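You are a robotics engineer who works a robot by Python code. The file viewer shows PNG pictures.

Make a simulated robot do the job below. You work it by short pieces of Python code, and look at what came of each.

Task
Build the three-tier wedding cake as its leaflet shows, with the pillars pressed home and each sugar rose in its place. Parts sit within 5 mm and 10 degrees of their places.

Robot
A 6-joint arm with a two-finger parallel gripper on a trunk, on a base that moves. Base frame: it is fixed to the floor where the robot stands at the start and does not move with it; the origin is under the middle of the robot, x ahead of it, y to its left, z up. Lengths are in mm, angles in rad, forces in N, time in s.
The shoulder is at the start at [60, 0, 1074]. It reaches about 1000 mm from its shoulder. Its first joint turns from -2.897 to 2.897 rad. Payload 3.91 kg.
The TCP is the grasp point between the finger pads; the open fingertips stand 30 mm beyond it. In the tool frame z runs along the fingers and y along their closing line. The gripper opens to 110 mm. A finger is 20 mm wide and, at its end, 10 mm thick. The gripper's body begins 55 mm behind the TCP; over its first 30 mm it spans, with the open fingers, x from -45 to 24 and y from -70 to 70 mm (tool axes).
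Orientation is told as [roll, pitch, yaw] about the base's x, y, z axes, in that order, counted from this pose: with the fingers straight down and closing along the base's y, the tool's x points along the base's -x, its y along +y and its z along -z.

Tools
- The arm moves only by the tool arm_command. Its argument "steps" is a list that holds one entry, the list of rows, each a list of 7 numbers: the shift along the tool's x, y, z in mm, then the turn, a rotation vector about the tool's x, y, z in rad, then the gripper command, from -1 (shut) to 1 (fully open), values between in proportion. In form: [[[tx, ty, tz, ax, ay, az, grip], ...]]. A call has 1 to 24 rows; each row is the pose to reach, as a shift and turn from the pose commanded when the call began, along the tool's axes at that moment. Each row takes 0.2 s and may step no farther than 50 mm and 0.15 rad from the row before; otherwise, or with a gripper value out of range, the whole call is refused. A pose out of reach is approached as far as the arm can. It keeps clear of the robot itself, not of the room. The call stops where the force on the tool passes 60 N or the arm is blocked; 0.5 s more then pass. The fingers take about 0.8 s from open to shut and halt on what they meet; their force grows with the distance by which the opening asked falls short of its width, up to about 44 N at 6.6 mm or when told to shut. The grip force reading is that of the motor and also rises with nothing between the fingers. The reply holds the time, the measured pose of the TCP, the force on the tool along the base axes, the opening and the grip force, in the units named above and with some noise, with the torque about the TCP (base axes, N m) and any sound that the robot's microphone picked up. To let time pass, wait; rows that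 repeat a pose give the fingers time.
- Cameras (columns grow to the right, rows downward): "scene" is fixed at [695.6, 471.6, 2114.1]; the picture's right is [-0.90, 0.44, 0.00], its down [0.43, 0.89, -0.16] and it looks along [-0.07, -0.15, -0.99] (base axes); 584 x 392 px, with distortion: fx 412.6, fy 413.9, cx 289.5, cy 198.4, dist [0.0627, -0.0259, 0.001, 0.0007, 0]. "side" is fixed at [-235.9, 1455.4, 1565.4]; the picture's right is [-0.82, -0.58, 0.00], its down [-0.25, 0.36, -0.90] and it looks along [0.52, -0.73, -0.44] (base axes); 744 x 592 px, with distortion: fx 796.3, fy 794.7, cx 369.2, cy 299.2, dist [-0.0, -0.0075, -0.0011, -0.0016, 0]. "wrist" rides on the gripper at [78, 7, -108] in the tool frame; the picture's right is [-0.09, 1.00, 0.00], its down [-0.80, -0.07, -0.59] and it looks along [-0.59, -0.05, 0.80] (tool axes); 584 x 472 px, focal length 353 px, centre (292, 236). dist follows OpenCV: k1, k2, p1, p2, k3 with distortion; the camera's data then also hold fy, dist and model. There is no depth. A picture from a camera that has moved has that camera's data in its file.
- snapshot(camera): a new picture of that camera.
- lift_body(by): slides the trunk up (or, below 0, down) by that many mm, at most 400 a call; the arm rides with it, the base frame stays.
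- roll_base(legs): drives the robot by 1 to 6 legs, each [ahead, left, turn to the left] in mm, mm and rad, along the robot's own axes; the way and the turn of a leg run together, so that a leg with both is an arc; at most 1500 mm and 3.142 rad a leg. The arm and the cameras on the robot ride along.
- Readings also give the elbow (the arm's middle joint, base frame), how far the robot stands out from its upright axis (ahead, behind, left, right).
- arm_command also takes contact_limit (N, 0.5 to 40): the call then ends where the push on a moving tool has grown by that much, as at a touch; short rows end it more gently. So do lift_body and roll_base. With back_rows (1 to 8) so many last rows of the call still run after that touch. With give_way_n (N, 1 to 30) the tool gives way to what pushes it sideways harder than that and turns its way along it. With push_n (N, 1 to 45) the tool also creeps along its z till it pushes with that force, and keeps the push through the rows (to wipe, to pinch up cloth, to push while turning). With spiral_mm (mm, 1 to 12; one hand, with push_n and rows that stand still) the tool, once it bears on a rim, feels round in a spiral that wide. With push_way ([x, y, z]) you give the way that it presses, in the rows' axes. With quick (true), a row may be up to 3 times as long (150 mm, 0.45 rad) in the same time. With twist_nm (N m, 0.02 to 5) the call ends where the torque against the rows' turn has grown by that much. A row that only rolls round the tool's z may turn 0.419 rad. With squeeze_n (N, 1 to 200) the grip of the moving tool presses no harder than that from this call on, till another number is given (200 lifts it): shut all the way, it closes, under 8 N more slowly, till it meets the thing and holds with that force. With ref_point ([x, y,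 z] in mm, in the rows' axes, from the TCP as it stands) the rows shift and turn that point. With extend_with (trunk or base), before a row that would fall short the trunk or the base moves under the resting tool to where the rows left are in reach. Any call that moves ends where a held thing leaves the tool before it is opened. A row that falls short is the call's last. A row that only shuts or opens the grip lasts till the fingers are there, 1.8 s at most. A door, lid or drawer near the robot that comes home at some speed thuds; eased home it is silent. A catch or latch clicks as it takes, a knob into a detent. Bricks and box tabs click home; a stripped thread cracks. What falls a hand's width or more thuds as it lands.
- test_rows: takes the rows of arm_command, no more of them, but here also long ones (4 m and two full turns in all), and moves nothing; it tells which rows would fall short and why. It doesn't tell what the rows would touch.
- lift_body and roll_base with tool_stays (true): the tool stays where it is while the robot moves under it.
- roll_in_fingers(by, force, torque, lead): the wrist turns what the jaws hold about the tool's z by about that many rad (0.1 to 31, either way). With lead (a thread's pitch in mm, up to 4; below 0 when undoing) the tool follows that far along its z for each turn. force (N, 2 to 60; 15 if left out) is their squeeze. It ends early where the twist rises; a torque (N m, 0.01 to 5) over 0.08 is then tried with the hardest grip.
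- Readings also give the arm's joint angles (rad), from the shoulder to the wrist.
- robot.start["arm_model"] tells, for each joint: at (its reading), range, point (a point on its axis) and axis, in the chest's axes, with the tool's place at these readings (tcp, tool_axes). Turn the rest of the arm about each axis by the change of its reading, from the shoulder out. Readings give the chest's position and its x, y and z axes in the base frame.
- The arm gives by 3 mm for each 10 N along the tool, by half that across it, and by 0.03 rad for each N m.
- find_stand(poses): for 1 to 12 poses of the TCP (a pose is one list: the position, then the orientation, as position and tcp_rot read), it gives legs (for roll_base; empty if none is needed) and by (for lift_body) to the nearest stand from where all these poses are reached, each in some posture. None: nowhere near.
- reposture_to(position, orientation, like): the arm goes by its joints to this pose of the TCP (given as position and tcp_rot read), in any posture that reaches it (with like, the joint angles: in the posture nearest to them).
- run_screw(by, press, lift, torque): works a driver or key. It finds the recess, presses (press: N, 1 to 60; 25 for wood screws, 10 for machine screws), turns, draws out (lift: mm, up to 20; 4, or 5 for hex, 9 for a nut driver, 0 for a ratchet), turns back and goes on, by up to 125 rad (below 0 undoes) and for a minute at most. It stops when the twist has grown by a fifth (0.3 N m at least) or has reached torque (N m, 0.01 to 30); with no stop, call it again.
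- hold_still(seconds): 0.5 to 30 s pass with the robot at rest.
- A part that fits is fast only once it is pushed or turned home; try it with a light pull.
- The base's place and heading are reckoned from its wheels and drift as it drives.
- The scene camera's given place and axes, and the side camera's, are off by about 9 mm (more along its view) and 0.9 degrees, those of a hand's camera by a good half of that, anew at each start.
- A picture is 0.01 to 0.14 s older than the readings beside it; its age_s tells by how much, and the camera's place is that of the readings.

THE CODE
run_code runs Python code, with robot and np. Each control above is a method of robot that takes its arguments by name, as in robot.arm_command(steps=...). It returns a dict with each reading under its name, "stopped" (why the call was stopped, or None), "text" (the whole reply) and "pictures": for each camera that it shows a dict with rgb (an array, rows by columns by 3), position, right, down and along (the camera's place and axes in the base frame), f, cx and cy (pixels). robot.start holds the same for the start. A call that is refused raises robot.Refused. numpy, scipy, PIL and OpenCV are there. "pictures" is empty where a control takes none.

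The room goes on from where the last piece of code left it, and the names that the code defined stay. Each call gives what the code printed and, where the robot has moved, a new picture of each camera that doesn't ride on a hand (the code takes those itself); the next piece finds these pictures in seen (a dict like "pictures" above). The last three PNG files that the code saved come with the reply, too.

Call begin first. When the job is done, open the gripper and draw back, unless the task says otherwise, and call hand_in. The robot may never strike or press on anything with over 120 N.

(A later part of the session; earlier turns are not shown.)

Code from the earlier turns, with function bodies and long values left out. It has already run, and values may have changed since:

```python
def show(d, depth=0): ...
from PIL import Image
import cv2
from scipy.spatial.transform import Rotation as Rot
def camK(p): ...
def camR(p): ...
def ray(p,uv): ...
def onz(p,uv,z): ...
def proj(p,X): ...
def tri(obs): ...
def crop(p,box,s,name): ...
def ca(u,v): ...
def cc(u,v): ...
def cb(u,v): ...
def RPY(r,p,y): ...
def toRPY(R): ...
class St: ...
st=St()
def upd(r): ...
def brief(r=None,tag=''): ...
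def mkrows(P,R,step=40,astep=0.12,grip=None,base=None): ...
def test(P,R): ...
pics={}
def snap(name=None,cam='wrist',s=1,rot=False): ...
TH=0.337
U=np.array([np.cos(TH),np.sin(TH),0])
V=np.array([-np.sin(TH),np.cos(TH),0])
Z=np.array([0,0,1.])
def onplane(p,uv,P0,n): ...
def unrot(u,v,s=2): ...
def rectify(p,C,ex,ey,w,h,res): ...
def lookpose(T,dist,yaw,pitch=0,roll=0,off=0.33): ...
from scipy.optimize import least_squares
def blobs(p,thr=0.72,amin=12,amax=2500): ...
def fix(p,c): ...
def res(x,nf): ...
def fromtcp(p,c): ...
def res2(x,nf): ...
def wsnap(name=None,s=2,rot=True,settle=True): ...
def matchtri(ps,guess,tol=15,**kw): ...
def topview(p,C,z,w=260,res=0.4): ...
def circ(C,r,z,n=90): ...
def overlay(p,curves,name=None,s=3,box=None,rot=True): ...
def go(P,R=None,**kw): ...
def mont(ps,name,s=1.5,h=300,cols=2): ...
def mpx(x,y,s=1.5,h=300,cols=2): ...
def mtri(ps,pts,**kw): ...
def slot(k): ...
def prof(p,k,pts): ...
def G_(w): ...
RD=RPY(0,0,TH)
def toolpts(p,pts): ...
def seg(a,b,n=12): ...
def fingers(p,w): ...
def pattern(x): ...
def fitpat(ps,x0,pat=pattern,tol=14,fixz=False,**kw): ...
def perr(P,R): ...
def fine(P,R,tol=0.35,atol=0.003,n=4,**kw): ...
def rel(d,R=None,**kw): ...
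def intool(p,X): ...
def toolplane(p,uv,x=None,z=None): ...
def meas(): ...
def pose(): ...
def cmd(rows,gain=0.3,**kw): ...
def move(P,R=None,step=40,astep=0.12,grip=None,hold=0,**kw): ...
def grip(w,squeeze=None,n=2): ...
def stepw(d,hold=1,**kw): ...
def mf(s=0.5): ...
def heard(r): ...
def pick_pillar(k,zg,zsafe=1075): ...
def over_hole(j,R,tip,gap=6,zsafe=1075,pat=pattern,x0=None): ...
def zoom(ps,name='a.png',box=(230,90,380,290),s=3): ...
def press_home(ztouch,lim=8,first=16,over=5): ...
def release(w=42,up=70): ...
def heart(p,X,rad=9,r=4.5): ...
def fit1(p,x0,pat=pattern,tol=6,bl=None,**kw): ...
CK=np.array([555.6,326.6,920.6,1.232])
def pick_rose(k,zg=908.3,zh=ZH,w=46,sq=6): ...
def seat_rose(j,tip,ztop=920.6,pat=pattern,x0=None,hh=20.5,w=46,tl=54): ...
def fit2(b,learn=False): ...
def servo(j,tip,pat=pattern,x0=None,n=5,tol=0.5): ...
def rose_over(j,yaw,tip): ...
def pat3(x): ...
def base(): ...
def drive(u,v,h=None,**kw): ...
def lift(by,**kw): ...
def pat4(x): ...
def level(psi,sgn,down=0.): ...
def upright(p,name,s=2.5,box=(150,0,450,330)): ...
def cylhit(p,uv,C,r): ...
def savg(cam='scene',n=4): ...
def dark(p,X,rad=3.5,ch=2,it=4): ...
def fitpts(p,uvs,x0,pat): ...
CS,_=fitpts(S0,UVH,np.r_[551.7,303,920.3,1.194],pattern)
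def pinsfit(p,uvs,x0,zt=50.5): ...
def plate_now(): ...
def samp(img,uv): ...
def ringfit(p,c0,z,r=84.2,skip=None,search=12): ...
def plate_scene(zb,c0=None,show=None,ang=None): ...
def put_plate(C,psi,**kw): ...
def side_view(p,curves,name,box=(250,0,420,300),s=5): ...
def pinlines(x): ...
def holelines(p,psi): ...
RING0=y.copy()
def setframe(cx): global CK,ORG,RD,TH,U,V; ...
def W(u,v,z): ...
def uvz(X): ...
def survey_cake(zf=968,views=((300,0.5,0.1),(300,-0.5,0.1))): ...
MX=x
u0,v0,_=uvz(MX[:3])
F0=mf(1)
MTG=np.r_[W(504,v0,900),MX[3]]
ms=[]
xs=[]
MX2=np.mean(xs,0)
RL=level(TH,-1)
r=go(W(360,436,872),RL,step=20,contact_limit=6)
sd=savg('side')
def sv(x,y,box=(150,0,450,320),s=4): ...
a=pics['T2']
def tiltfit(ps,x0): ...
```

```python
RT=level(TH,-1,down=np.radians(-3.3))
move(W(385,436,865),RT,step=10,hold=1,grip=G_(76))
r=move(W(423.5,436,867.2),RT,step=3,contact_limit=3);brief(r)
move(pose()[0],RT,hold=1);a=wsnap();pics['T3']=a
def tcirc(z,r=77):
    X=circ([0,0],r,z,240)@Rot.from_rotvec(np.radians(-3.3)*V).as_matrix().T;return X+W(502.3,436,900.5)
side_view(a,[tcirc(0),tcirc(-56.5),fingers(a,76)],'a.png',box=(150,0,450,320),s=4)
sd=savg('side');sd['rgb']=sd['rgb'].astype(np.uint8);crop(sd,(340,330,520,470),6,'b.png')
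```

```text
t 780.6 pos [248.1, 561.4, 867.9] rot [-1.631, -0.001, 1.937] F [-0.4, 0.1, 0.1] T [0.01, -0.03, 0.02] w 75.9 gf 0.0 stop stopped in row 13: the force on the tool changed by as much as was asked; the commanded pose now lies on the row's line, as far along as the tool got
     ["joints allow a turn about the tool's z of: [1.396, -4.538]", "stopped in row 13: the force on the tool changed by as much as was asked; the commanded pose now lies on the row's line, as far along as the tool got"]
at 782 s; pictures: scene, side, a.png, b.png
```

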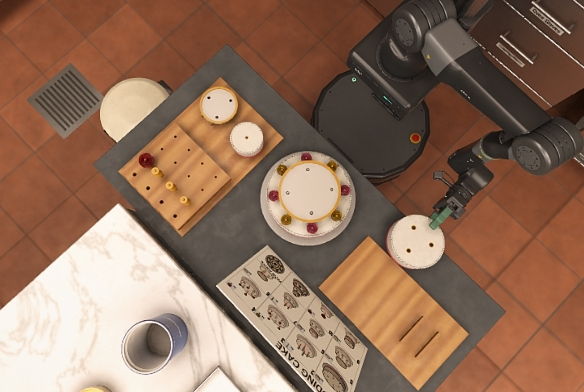

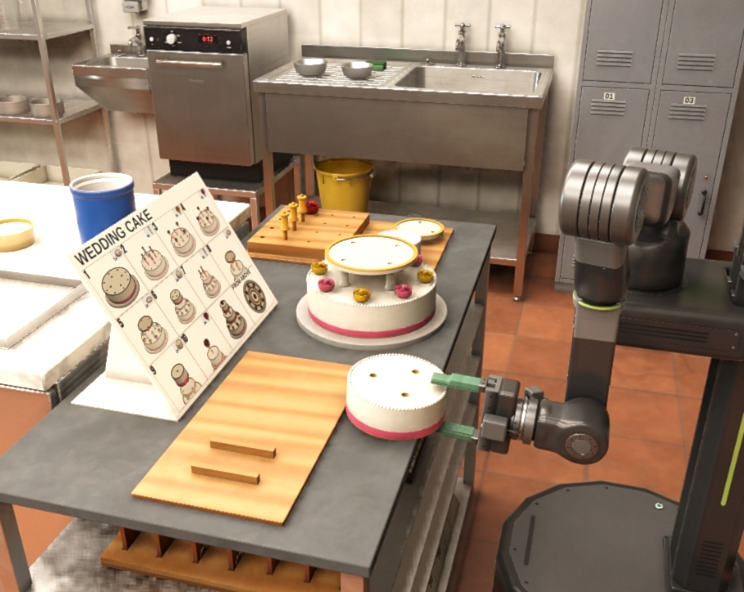

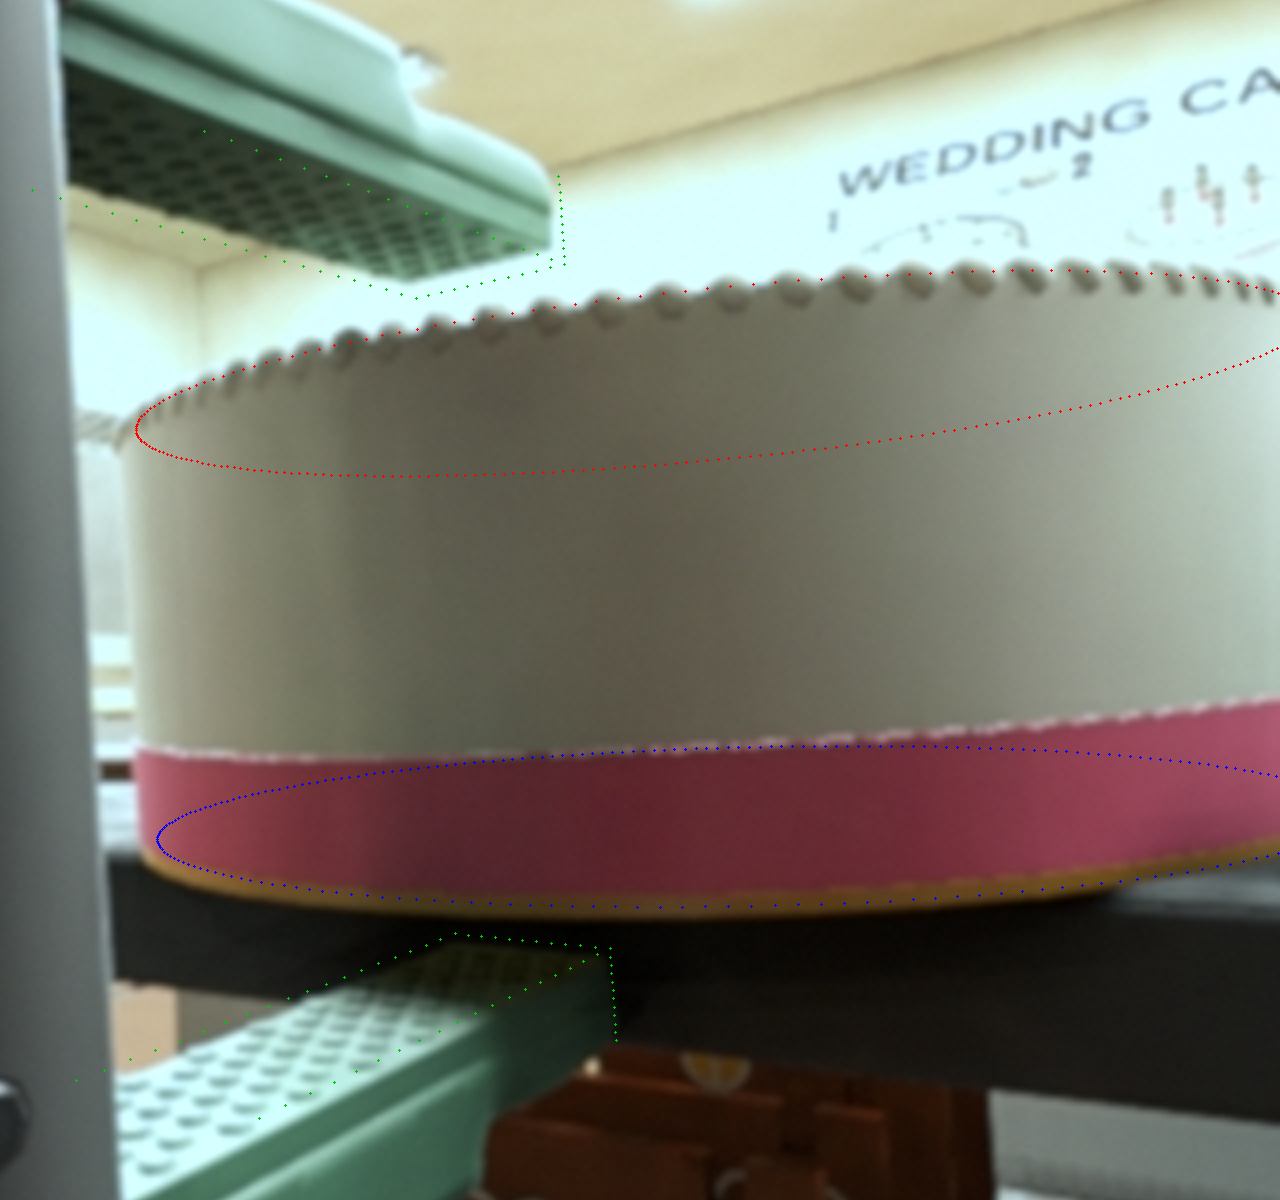

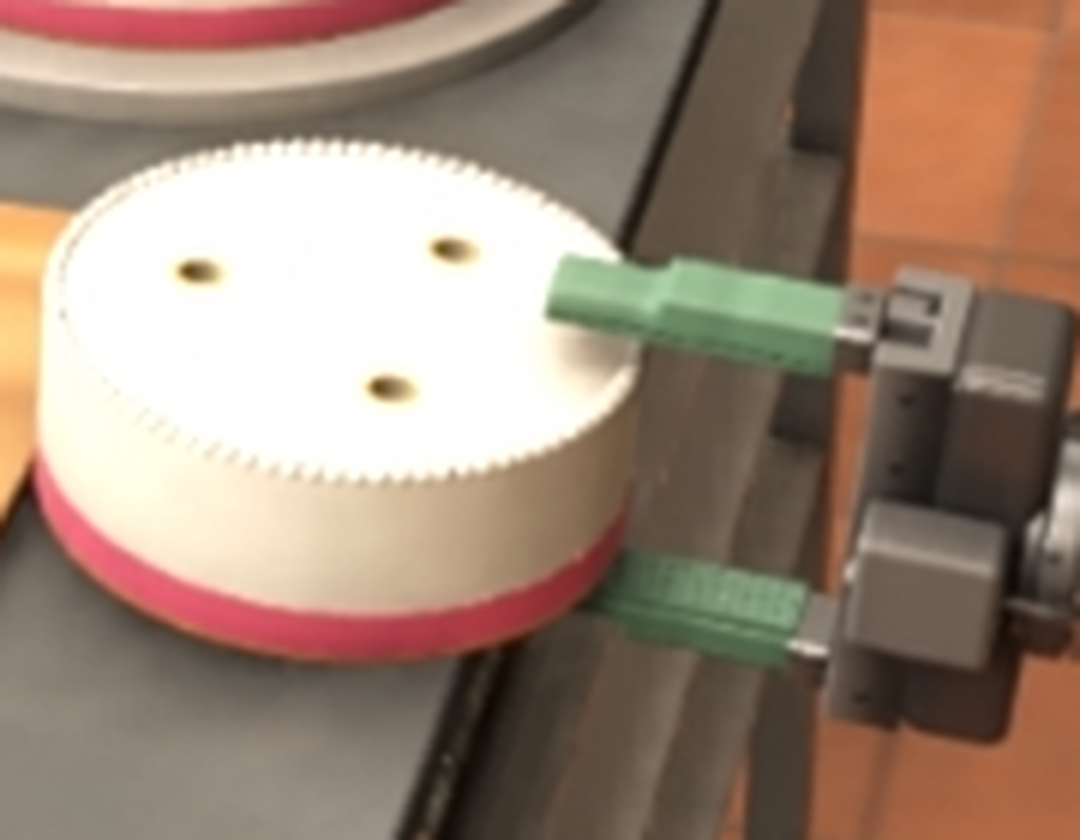

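```python
P=pose()[0]-U*2.0;P[2]=866.5;move(P,RT,hold=1);F0=mf(1);T0=np.array(st.r['wrist_torque']);print(F0,uvz(pose()[0]))
r=grip(62,squeeze=8,n=5);print(r['gripper_width'],r['force'])
r=grip(0,squeeze=8,n=4);print(r['gripper_width'],r['grip_force'],mf(0.8),st.r['wrist_torque'])
r=grip(0,squeeze=28,n=4);print(r['gripper_width'],r['grip_force'],mf(0.8),st.r['wrist_torque'])
b=wsnap();TIER_IN=intool(b,W(501,436,899.7));print('tier top centre in tool',TIER_IN)
for dz in (3,4,8):
    r=rel([0,0,dz],step=2);print(mf(0.8),st.r['wrist_torque'],st.r['tcp_rot'],st.r['gripper_width'],r['stopped'],heard(r))
c=wsnap();pics['T4']=c
Image.fromarray(np.vstack([np.rot90(cv2.resize(p['rgb'][0:320,200:400],None,fx=3,fy=3,interpolation=cv2.INTER_CUBIC),-1) for p in (b,c)])).save('a.png')
sd=savg('side');sd['rgb']=sd['rgb'].astype(np.uint8);crop(sd,(320,320,520,470),5,'b.png')
```

```text
[ 0.06 -0.16 -0.16] [420.2 435.  866.1]
62.1 [-0.3, -1.0, -0.4]
56.2 8.9 [ 1.98 -0.41  0.81] [0.05, -0.02, -0.06]
56.0 25.3 [ 1.39 -0.07  0.18] [0.04, 0.01, -0.08]
tier top centre in tool [ -0.9024392  -28.8211835   82.67875636]
[-0.54  0.28 -4.9 ] [-0.15, 0.32, 0.09] [-1.613, 0.001, 1.945] 55.8 None []
[ 0.24 -0.17 -6.67] [-0.2, 0.5, -0.01] [-1.606, -0.003, 1.94] 55.8 None []
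[-0.22 -0.19 -6.52] [-0.22, 0.51, -0.01] [-1.624, 0.004, 1.942] 55.8 None []
at 797 s; pictures: scene, side, a.png, b.png
```

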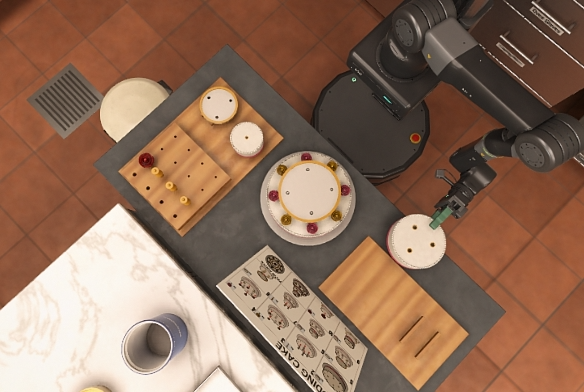

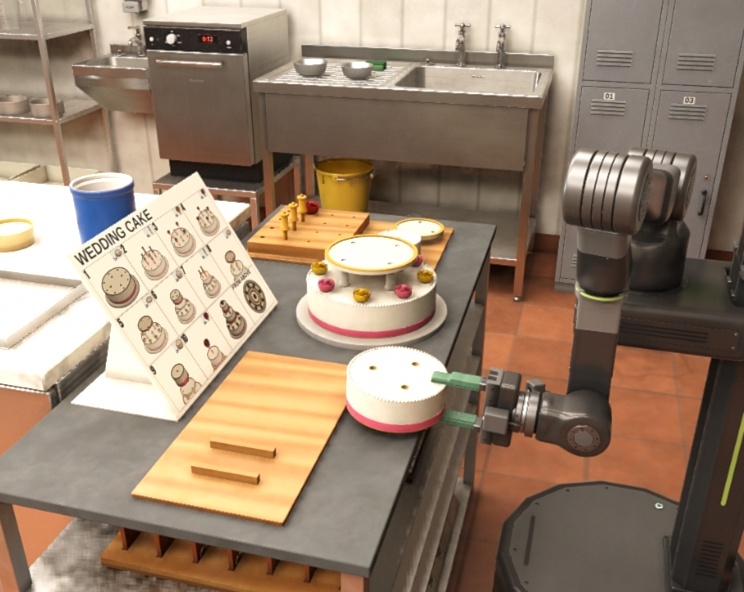

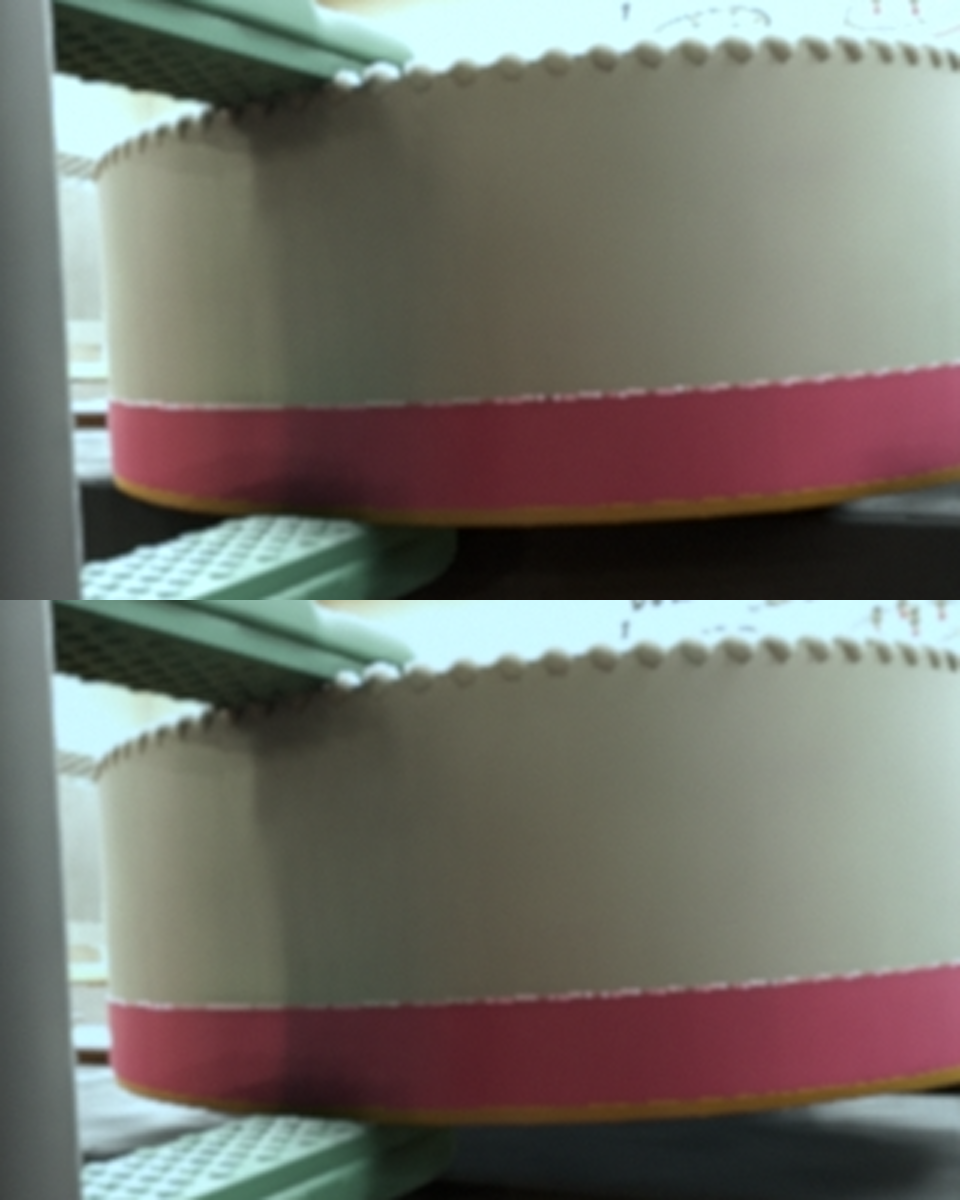

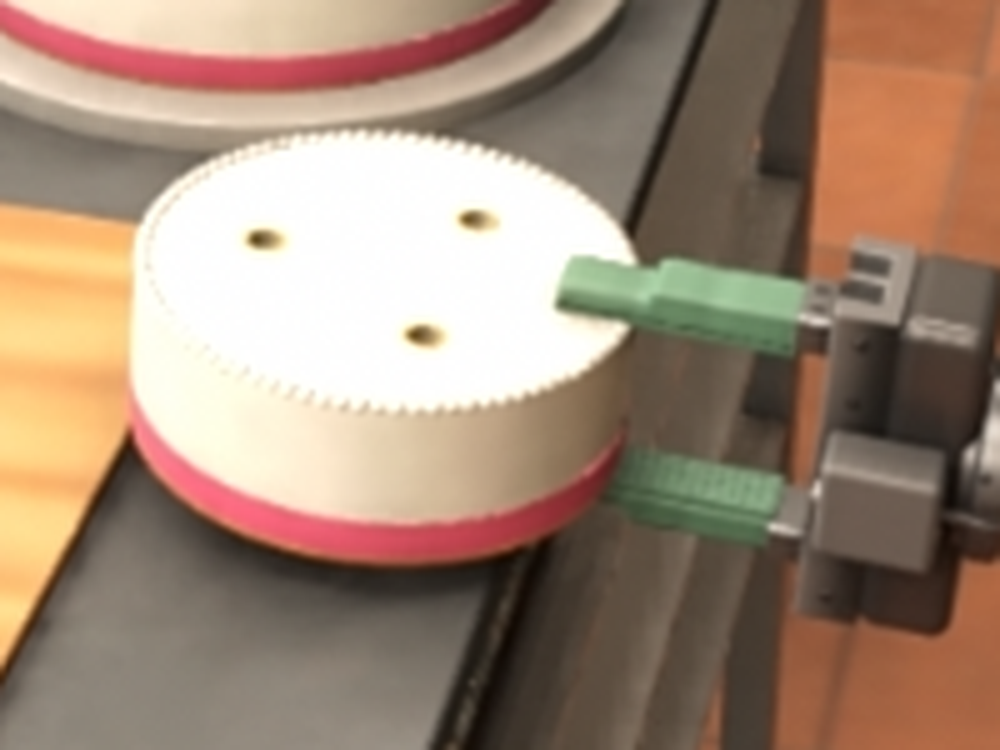

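```python
r=grip(0,squeeze=38,n=3);print(r['gripper_width'],r['grip_force'])
P=pose()[0];go(np.r_[P[:2],920],RT,step=8)
RL=level(TH,-1,down=-0.012)
go(np.r_[P[:2],1045],RL,step=15);print(mf(),st.r['tcp_rot'])
PST=TH+np.radians(-24.7);DT=np.array([np.cos(PST),np.sin(PST),0]);RP=level(PST,-1,down=-0.012)
TI=np.array([-0.9,28,82.])   # bottom centre of the tier in the tool
def put_tier(C,R=None,**kw):
    R=RP if R is None else R;return move(np.array(C)-R@TI,R,**kw)
Cg=np.r_[CK[:2],1015]-DT*39
print(test(Cg-RP@TI,RP),test(Cg-RP@TI-Z*45,RP))
r=put_tier(Cg,step=14,astep=0.04);brief(r);print(st.r['joint angles'])
r=put_tier(Cg-Z*28,step=5,hold=1,contact_limit=4);brief(r)
c=wsnap();pics['T5']=c
side_view(c,[circ(CK,88,971.5,180),circ(CK,88,962.3,180)],'a.png',box=(200,0,480,320),s=4)
p=savg();q=dict(p);q['rgb']=p['rgb'].astype(np.uint8);crop(q,(245,125,385,255),7,'b.png')
```

```text
55.7 35.2
[ 0.63 -0.12 -6.77] [-1.584, 0.004, 1.942]
every row is in reach every row is in reach
 t 806.6 pos [443.1, 351.4, 1041.6] rot [-1.578, 0.005, 1.51] F [-0.4, -0.4, -5.3] T [-0.01, 0.57, 0.02] w 55.7 gf 36.0 stop None
     ["joints allow a turn about the tool's z of: [1.222, -4.538]"]
[-0.791, 0.983, 0.0, 2.251, -1.923, 1.613, 1.653]
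 t 808.3 pos [443.2, 350.4, 1012.5] rot [-1.578, 0.005, 1.51] F [0.2, 0.0, -6.9] T [0.02, 0.59, -0.02] w 55.7 gf 35.0 stop None
     ["joints allow a turn about the tool's z of: [1.222, -4.712]"]
at 809 s; pictures: scene, side, a.png, b.png
```

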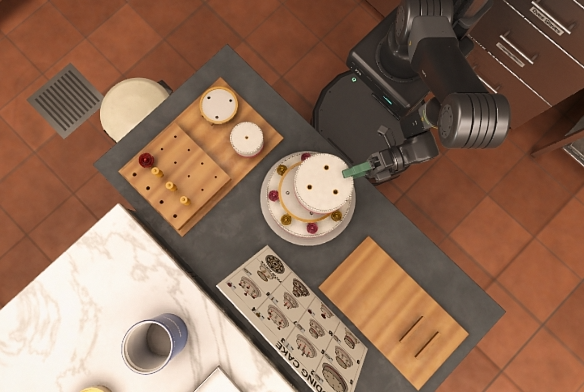

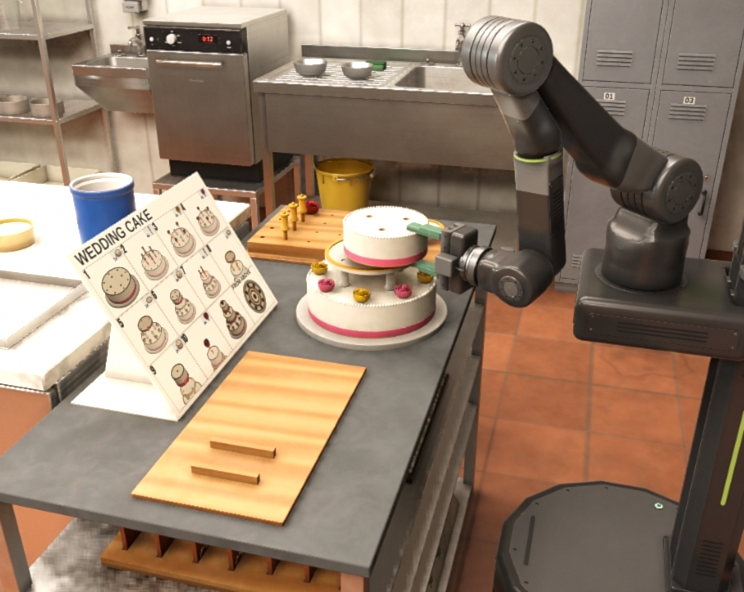

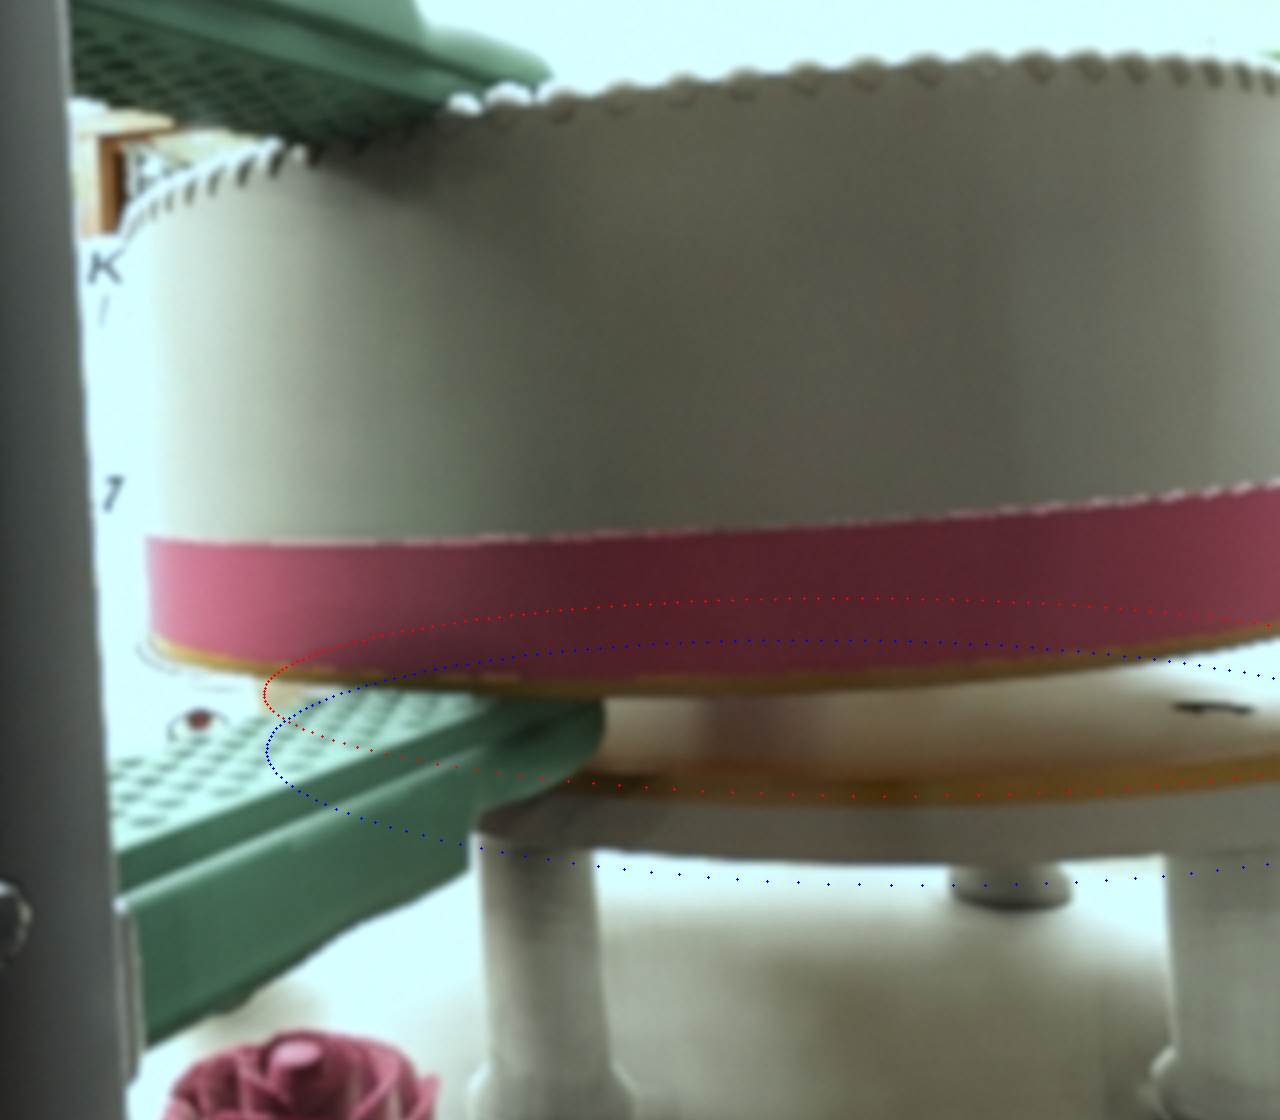

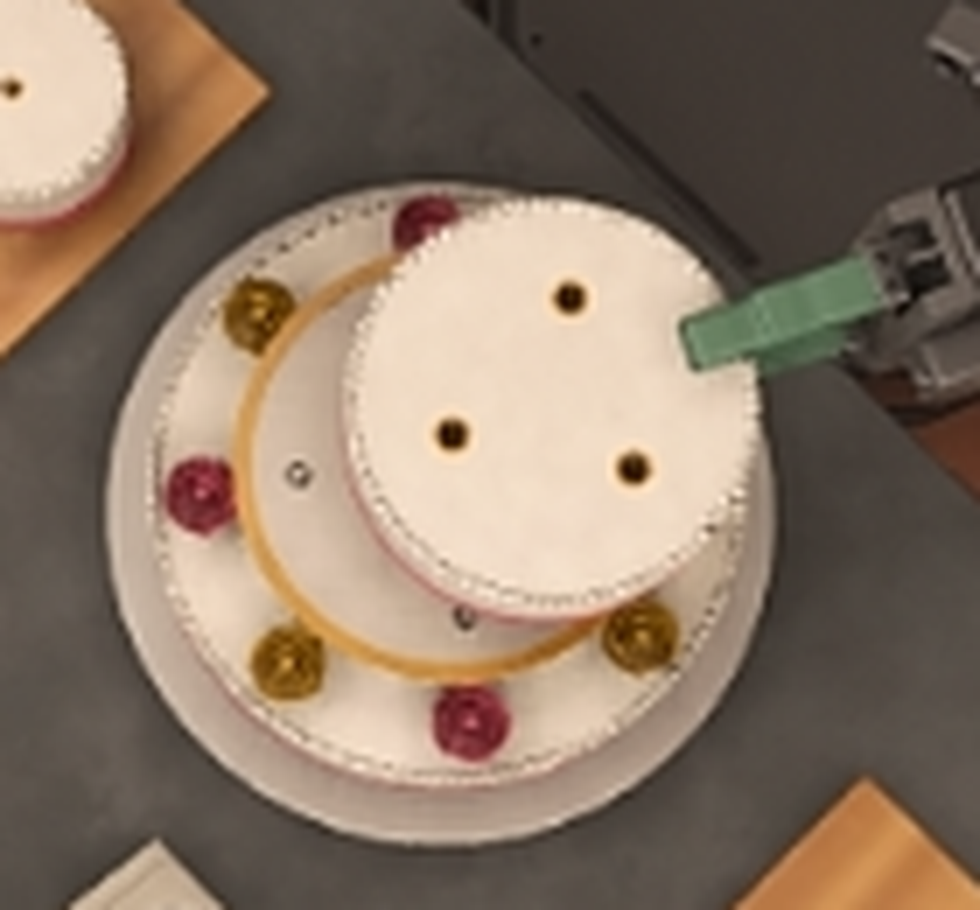

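```python
def tier_scene(zt,guess,ang):
    p=savg();x0=np.r_[guess[:2],zt,ang]
    for k in range(2):
        D=[dark(p,X,rad=4) for X in pat3(x0)];x0,e=fitpts(p,np.array([q[0] for q in D]),x0,pat3)
    d=x0[:2]-RING0[:2];a=CS[3]-CK[3]
    dw=Rot.from_rotvec([0,0,-a]).apply(np.r_[d,0])
    print('tier-plate along',(dw@DT).round(1),'left',(dw@np.cross(Z,DT)).round(1),'turn from pillar',(np.degrees(x0[3]-CS[3])%30).round(1),'rms',round(e,2))
    return x0,dw
sa=CS[3]-CK[3]
xg=RING0[:2]-39*np.array([np.cos(PST+sa),np.sin(PST+sa)])
xt,dw=tier_scene(1042,xg,PST+sa)
tipc=[onz(p,((u+.5)/7-.5+245,(v+.5)/7-.5+125),1053) for u,v in [(681,322),(694,371)]]
print('upper tip radius',np.linalg.norm(np.mean(tipc,0)[:2]-RING0[:2]))
# plate in the tool frame from the side view
c=pics['T5'];B=(200,0,480,320)
pts=[sv(*q,box=B) for q in [(600,850),(700,858),(850,863),(1000,862),(1150,854),(1270,842)]]
print([cylhit(c,q,CK[:3],88)[2].round(1) for q in pts], intool(c,np.r_[CK[:2],971]))
```

```text
tier-plate along -36.0 left 1.3 turn from pillar 14.9 rms 0.06
upper tip radius 89.51941196957566
[np.float64(964.1), np.float64(964.3), np.float64(964.5), np.float64(964.6), np.float64(964.6), np.float64(964.5)] [ -0.9         44.46683678 120.80519664]
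at 809 s; pictures: none, as the robot has not moved
```

```python
def tier_now(): P,R=pose();return P+R@TI
Cg2=tier_now()-DT*2-np.cross(Z,DT)*1.2
put_tier(Cg2,hold=1);print(tier_now(),mf(),st.r['wrist_torque'])
r=put_tier(np.r_[Cg2[:2],978],step=1.5,contact_limit=2.5);print(r['stopped'],tier_now().round(1),mf(),st.r['wrist_torque'])
if not r['stopped']:
    for k in range(8):
        r=rel([0,0,-1.0],hold=1);f=mf(0.6);T=np.array(st.r['wrist_torque']);print(tier_now()[2].round(1),f,(T@np.cross(Z,DT)).round(2),(T@DT).round(2),st.r['tcp_rot'])
        if f[2]>-0.8: break
c=wsnap();side_view(c,[circ(CK,88,973.8,180)],'a.png',box=(200,0,480,320),s=4)
```

```text
[521.27954741 344.0975588  987.        ] [-0.32  0.37 -6.93] [-0.03, 0.59, -0.03]
None [521.3 344.1 978. ] [ 0.13 -0.05 -7.01] [0.06, 0.6, -0.01]
977.0 [-0.1  -0.05 -7.12] 0.57 -0.02 [-1.578, 0.005, 1.51]
976.0 [ 0.05 -0.15 -6.85] 0.56 -0.01 [-1.578, 0.005, 1.51]
975.0 [ 0.02  0.07 -6.58] 0.57 -0.02 [-1.578, 0.005, 1.51]
974.0 [-0.22  0.47 -6.43] 0.54 0.04 [-1.578, 0.005, 1.509]
973.0 [-0.1  -0.58 -4.69] 0.51 0.02 [-1.58, 0.005, 1.509]
972.0 [-1.87 -0.89 -0.6 ] 0.36 0.08 [-1.588, 0.0, 1.511]
at 820 s; pictures: scene, side, a.png
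```

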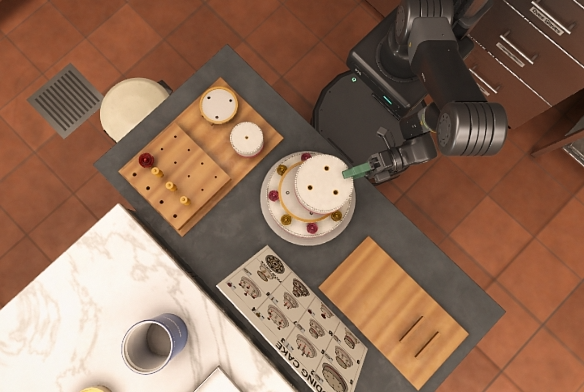

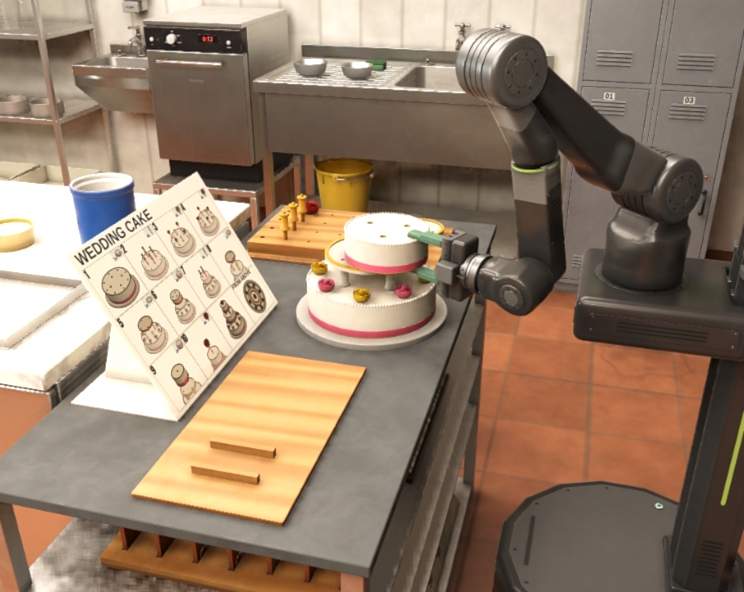

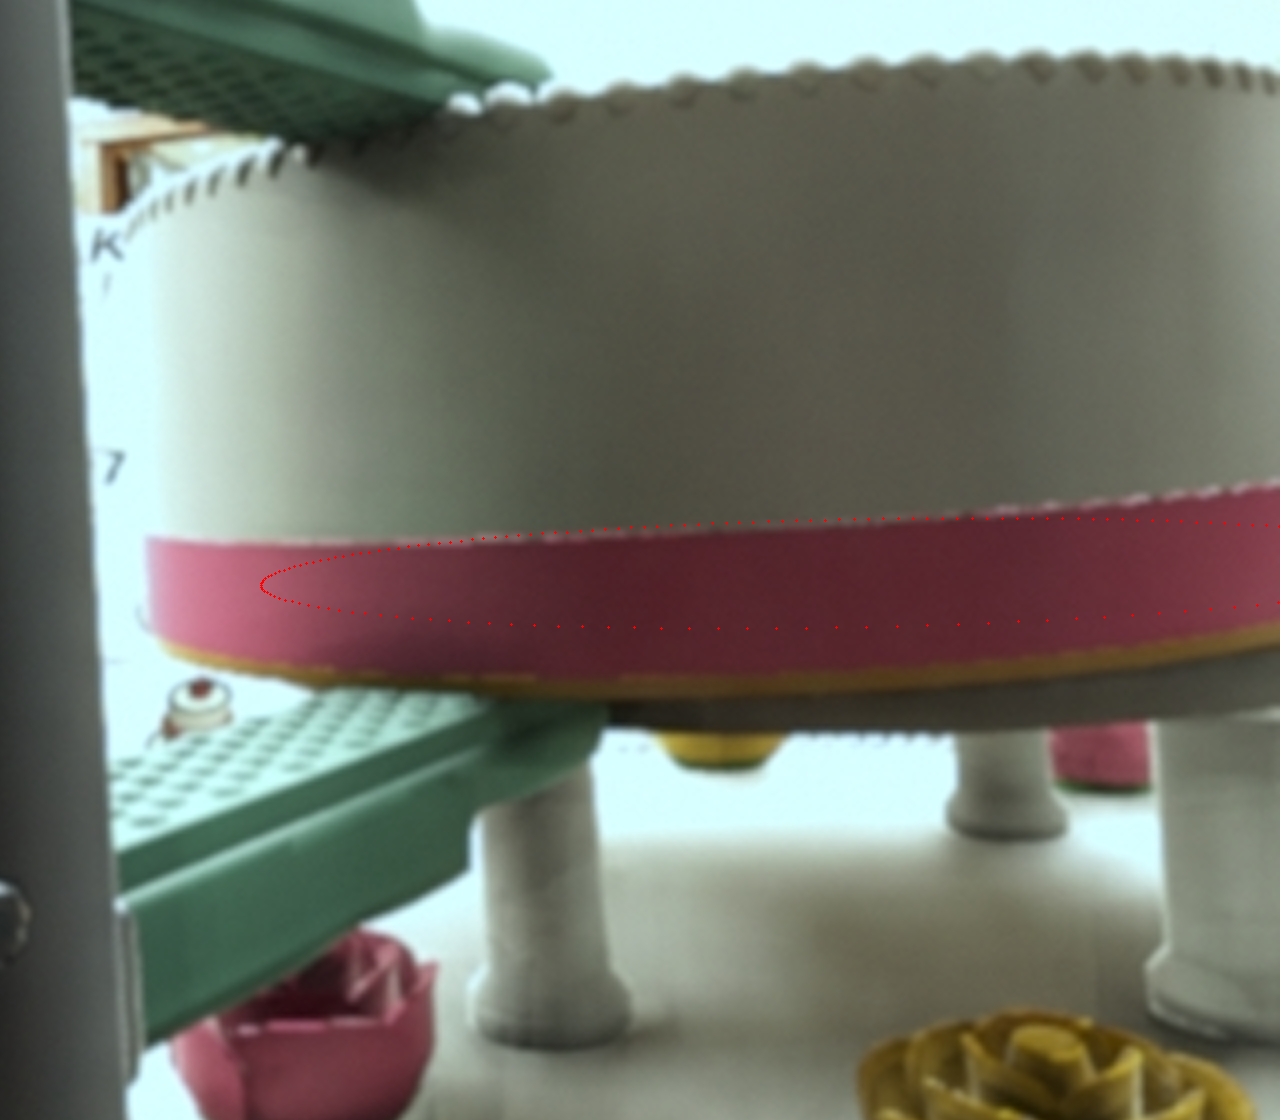

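```python
piv=np.array([0,28,33.]);P,R=pose();Q=P+R@piv;Lf=np.cross(Z,DT)
for dn in (-0.006,0.0,0.005,0.01,0.015):
    Rn=level(PST,-1,down=dn);move(Q-Rn@piv,Rn,hold=1);st.est=(Q-Rn@piv,Rn);f=mf(0.8);T=np.mean([upd(robot.hold_still(seconds=0.5))['wrist_torque'] for _ in range(2)],0)
    print(dn,f,(T@Lf).round(2),(T@DT).round(2),st.r['tcp_rot'])
    if T@Lf<0.08: break
c=wsnap();side_view(c,[circ(CK,88,973.8,180)],'a.png',box=(200,0,480,320),s=4)
```

```text
-0.006 [ 0.38 -0.77  0.22] 0.23 0.11 [-1.578, 0.0, 1.509]
0.0 [ 0.17 -0.57  0.34] 0.27 0.11 [-1.578, 0.0, 1.509]
0.005 [-0.08  1.76  0.54] 0.2 0.09 [-1.571, -0.002, 1.516]
0.01 [ 0.2  -0.82 -0.47] 0.04 0.05 [-1.568, 0.001, 1.51]
at 830 s; pictures: scene, side, a.png
```

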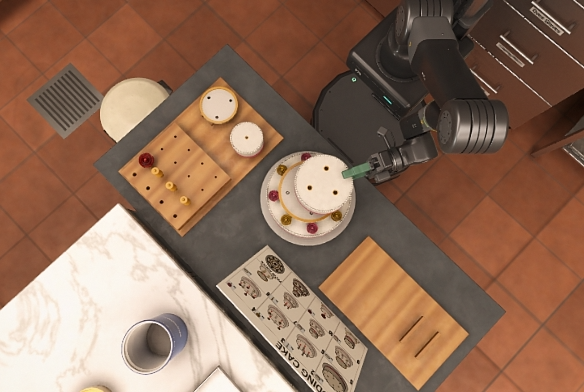

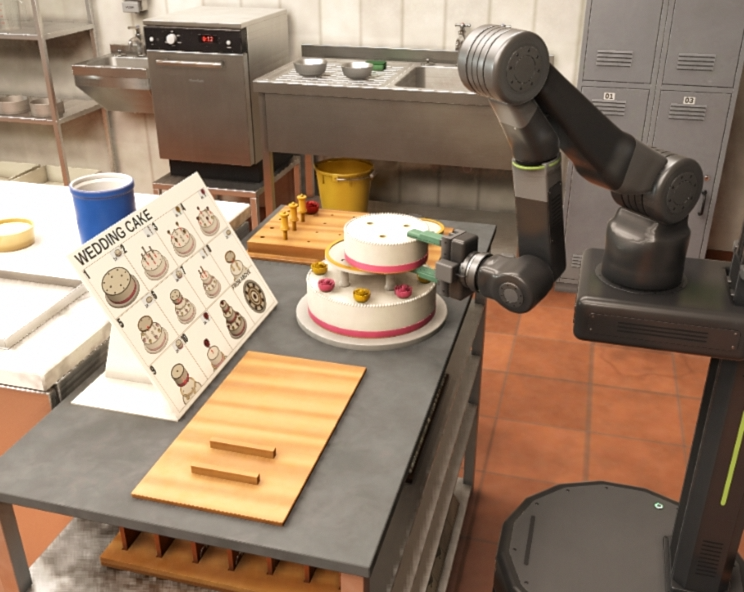

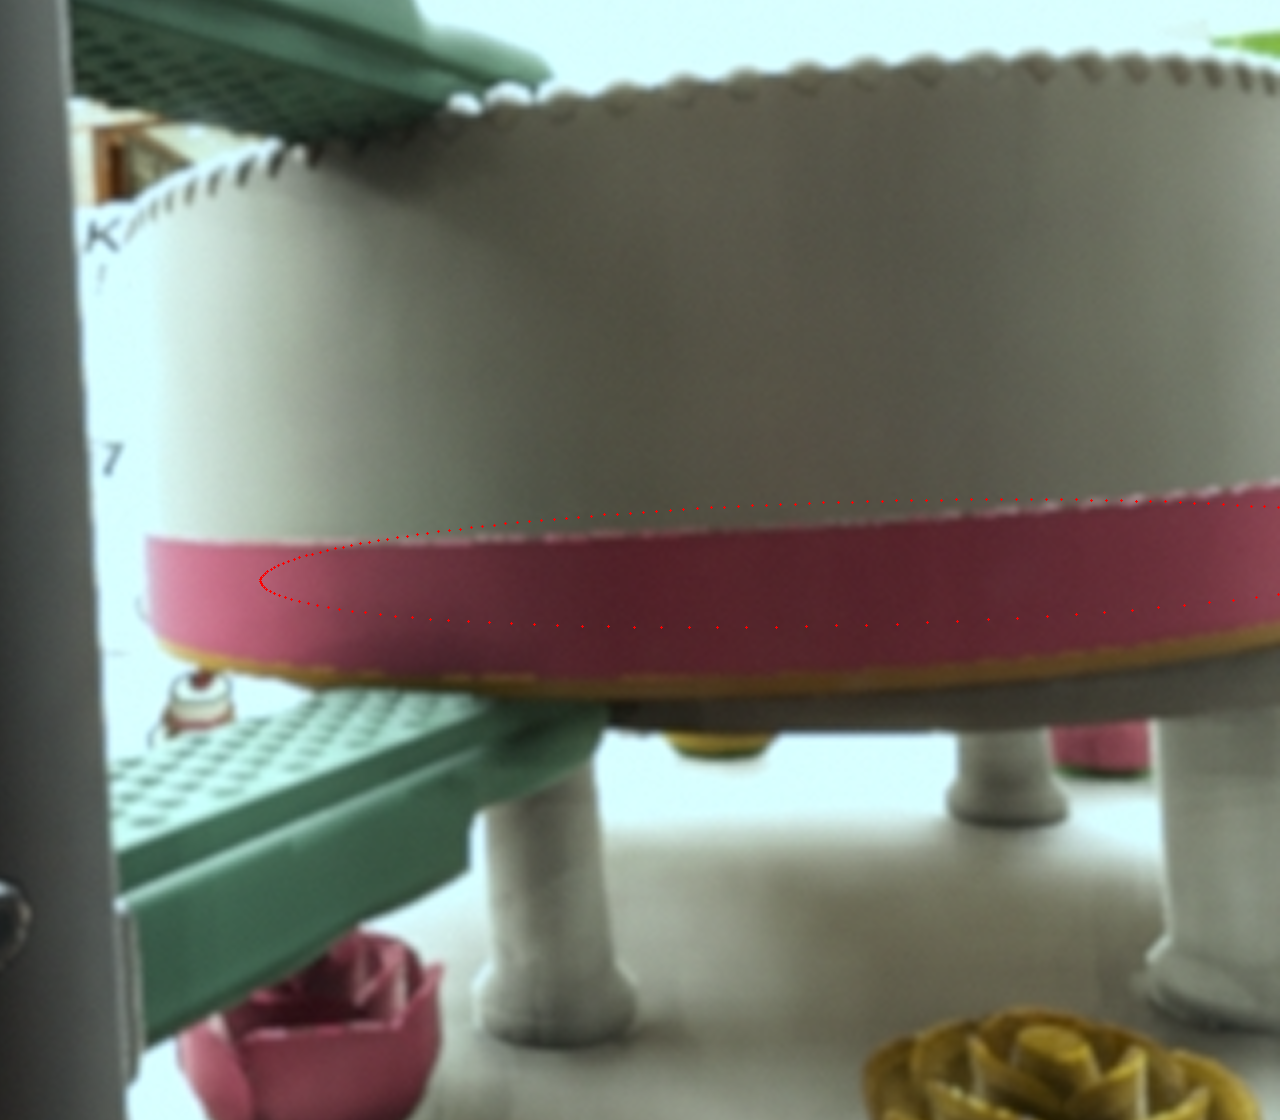

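```python
r=grip(66,squeeze=8,n=5);brief(r);print(mf(1))
xt,dw=tier_scene(1030,xt,xt[3])
R=pose()[1];r=rel(-DT*50,step=4,contact_limit=3);brief(r)
c=wsnap();pics['T6']=c;side_view(c,[circ(CK,88,973.8,180)],'a.png',box=(200,0,480,320),s=4)
xt,dw=tier_scene(1030,xt,xt[3])
```

```text
t 832.5 pos [440.5, 349.8, 999.6] rot [-1.554, 0.003, 1.51] F [0.0, 0.2, 0.4] T [-0.02, -0.01, 0.01] w 65.5 gf 0.0 stop None
     ['mean force: [0.2, -0.02, -0.44]', "joints allow a turn about the tool's z of: [1.222, -4.712]"]
[-0.08  0.11 -0.27]
tier-plate along -37.2 left 1.2 turn from pillar 14.9 rms 0.03
 t 836.4 pos [389.8, 353.0, 1000.1] rot [-1.558, 0.004, 1.507] F [-0.4, -0.7, 0.2] T [-0.01, -0.01, 0.01] w 65.5 gf 0.0 stop None
     ["joints allow a turn about the tool's z of: [1.222, -4.712]"]
tier-plate along -37.2 left 1.2 turn from pillar 14.9 rms 0.03
at 837 s; pictures: scene, side, a.png
```

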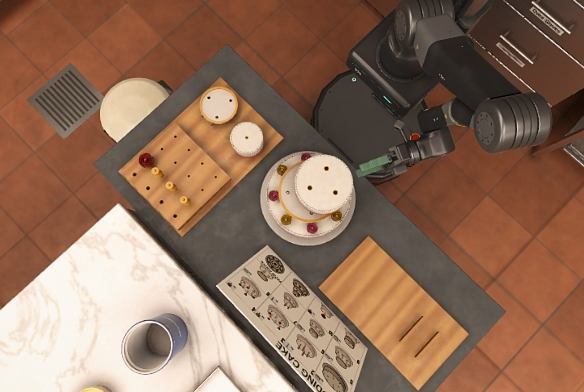

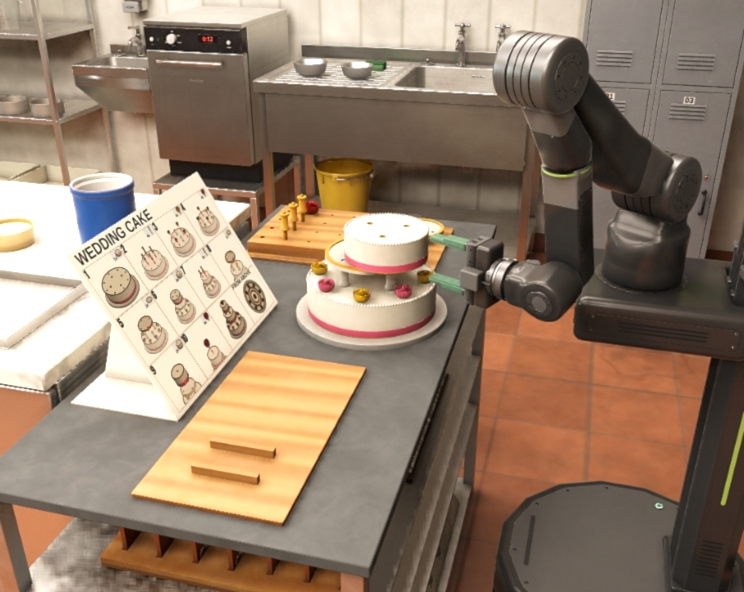

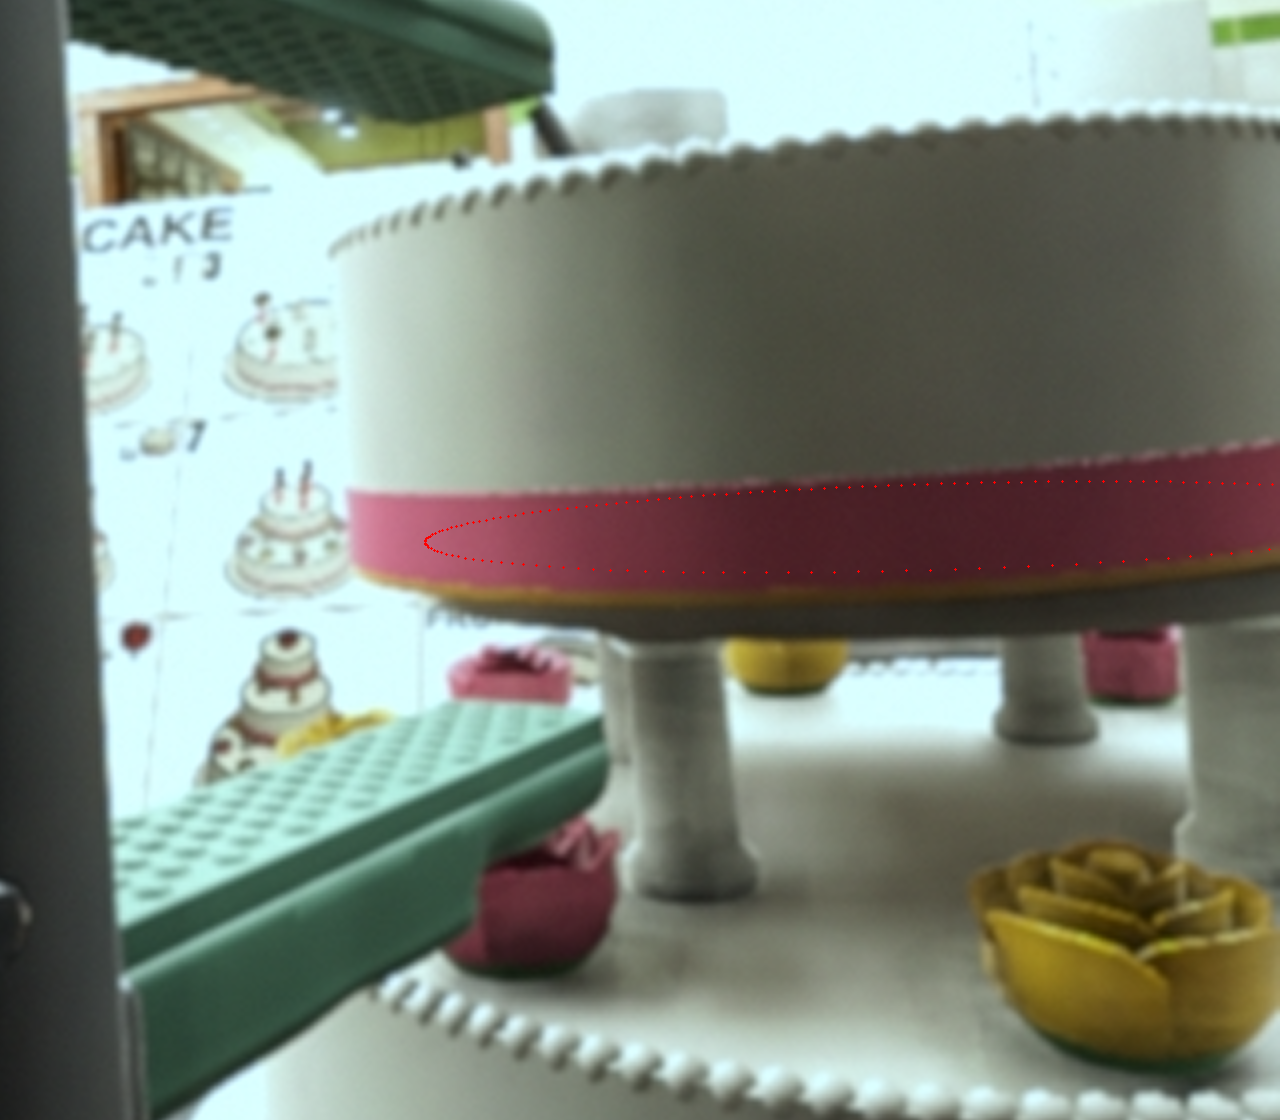

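```python
go(pose()[0]-DT*15+Z*110,level(PST,-1),step=25)
RV=RPY(0,0,PST);C_=np.r_[CK[:2],0]
P0=C_-DT*125+Lf*0.6
print(test(P0+Z*1130,RV));go(P0+Z*1130,RV,grip=G_(90));grip(90,squeeze=200);print(st.r['joint angles'])
go(P0+Z*1090,RV,hold=1);a=wsnap()
MG=np.r_[(C_-DT*37+Lf*1.2)[:2],1031,PST];x,n,e_=fitpat([a],MG,pat=pat3);print(n,e_,((x[:3]-C_)@DT).round(1),((x[:3]-C_)@Lf).round(1),x[2].round(1),intool(a,x[:3]).round(1))
r=move(P0+Z*1013,RV,step=8,contact_limit=3);brief(r);F0=mf(1)
b=wsnap();mont([a,b],'a.png')
```

```text
every row is in reach
[-0.532, 0.368, 0.0, 1.66, 0.003, 1.115, 0.955]
2 2.7224784426847504e-11 -40.6 0.7 1031.6 [-84.2  -0.6  58.8]
 t 849.1 pos [438.1, 351.7, 1011.0] rot [-0.001, 0.006, -0.059] F [-0.6, -0.5, -0.9] T [0.0, -0.01, 0.04] w 89.5 gf 0.1 stop None
     ["joints allow a turn about the tool's z of: [1.92, -3.84]"]
at 851 s; pictures: scene, side, a.png
```

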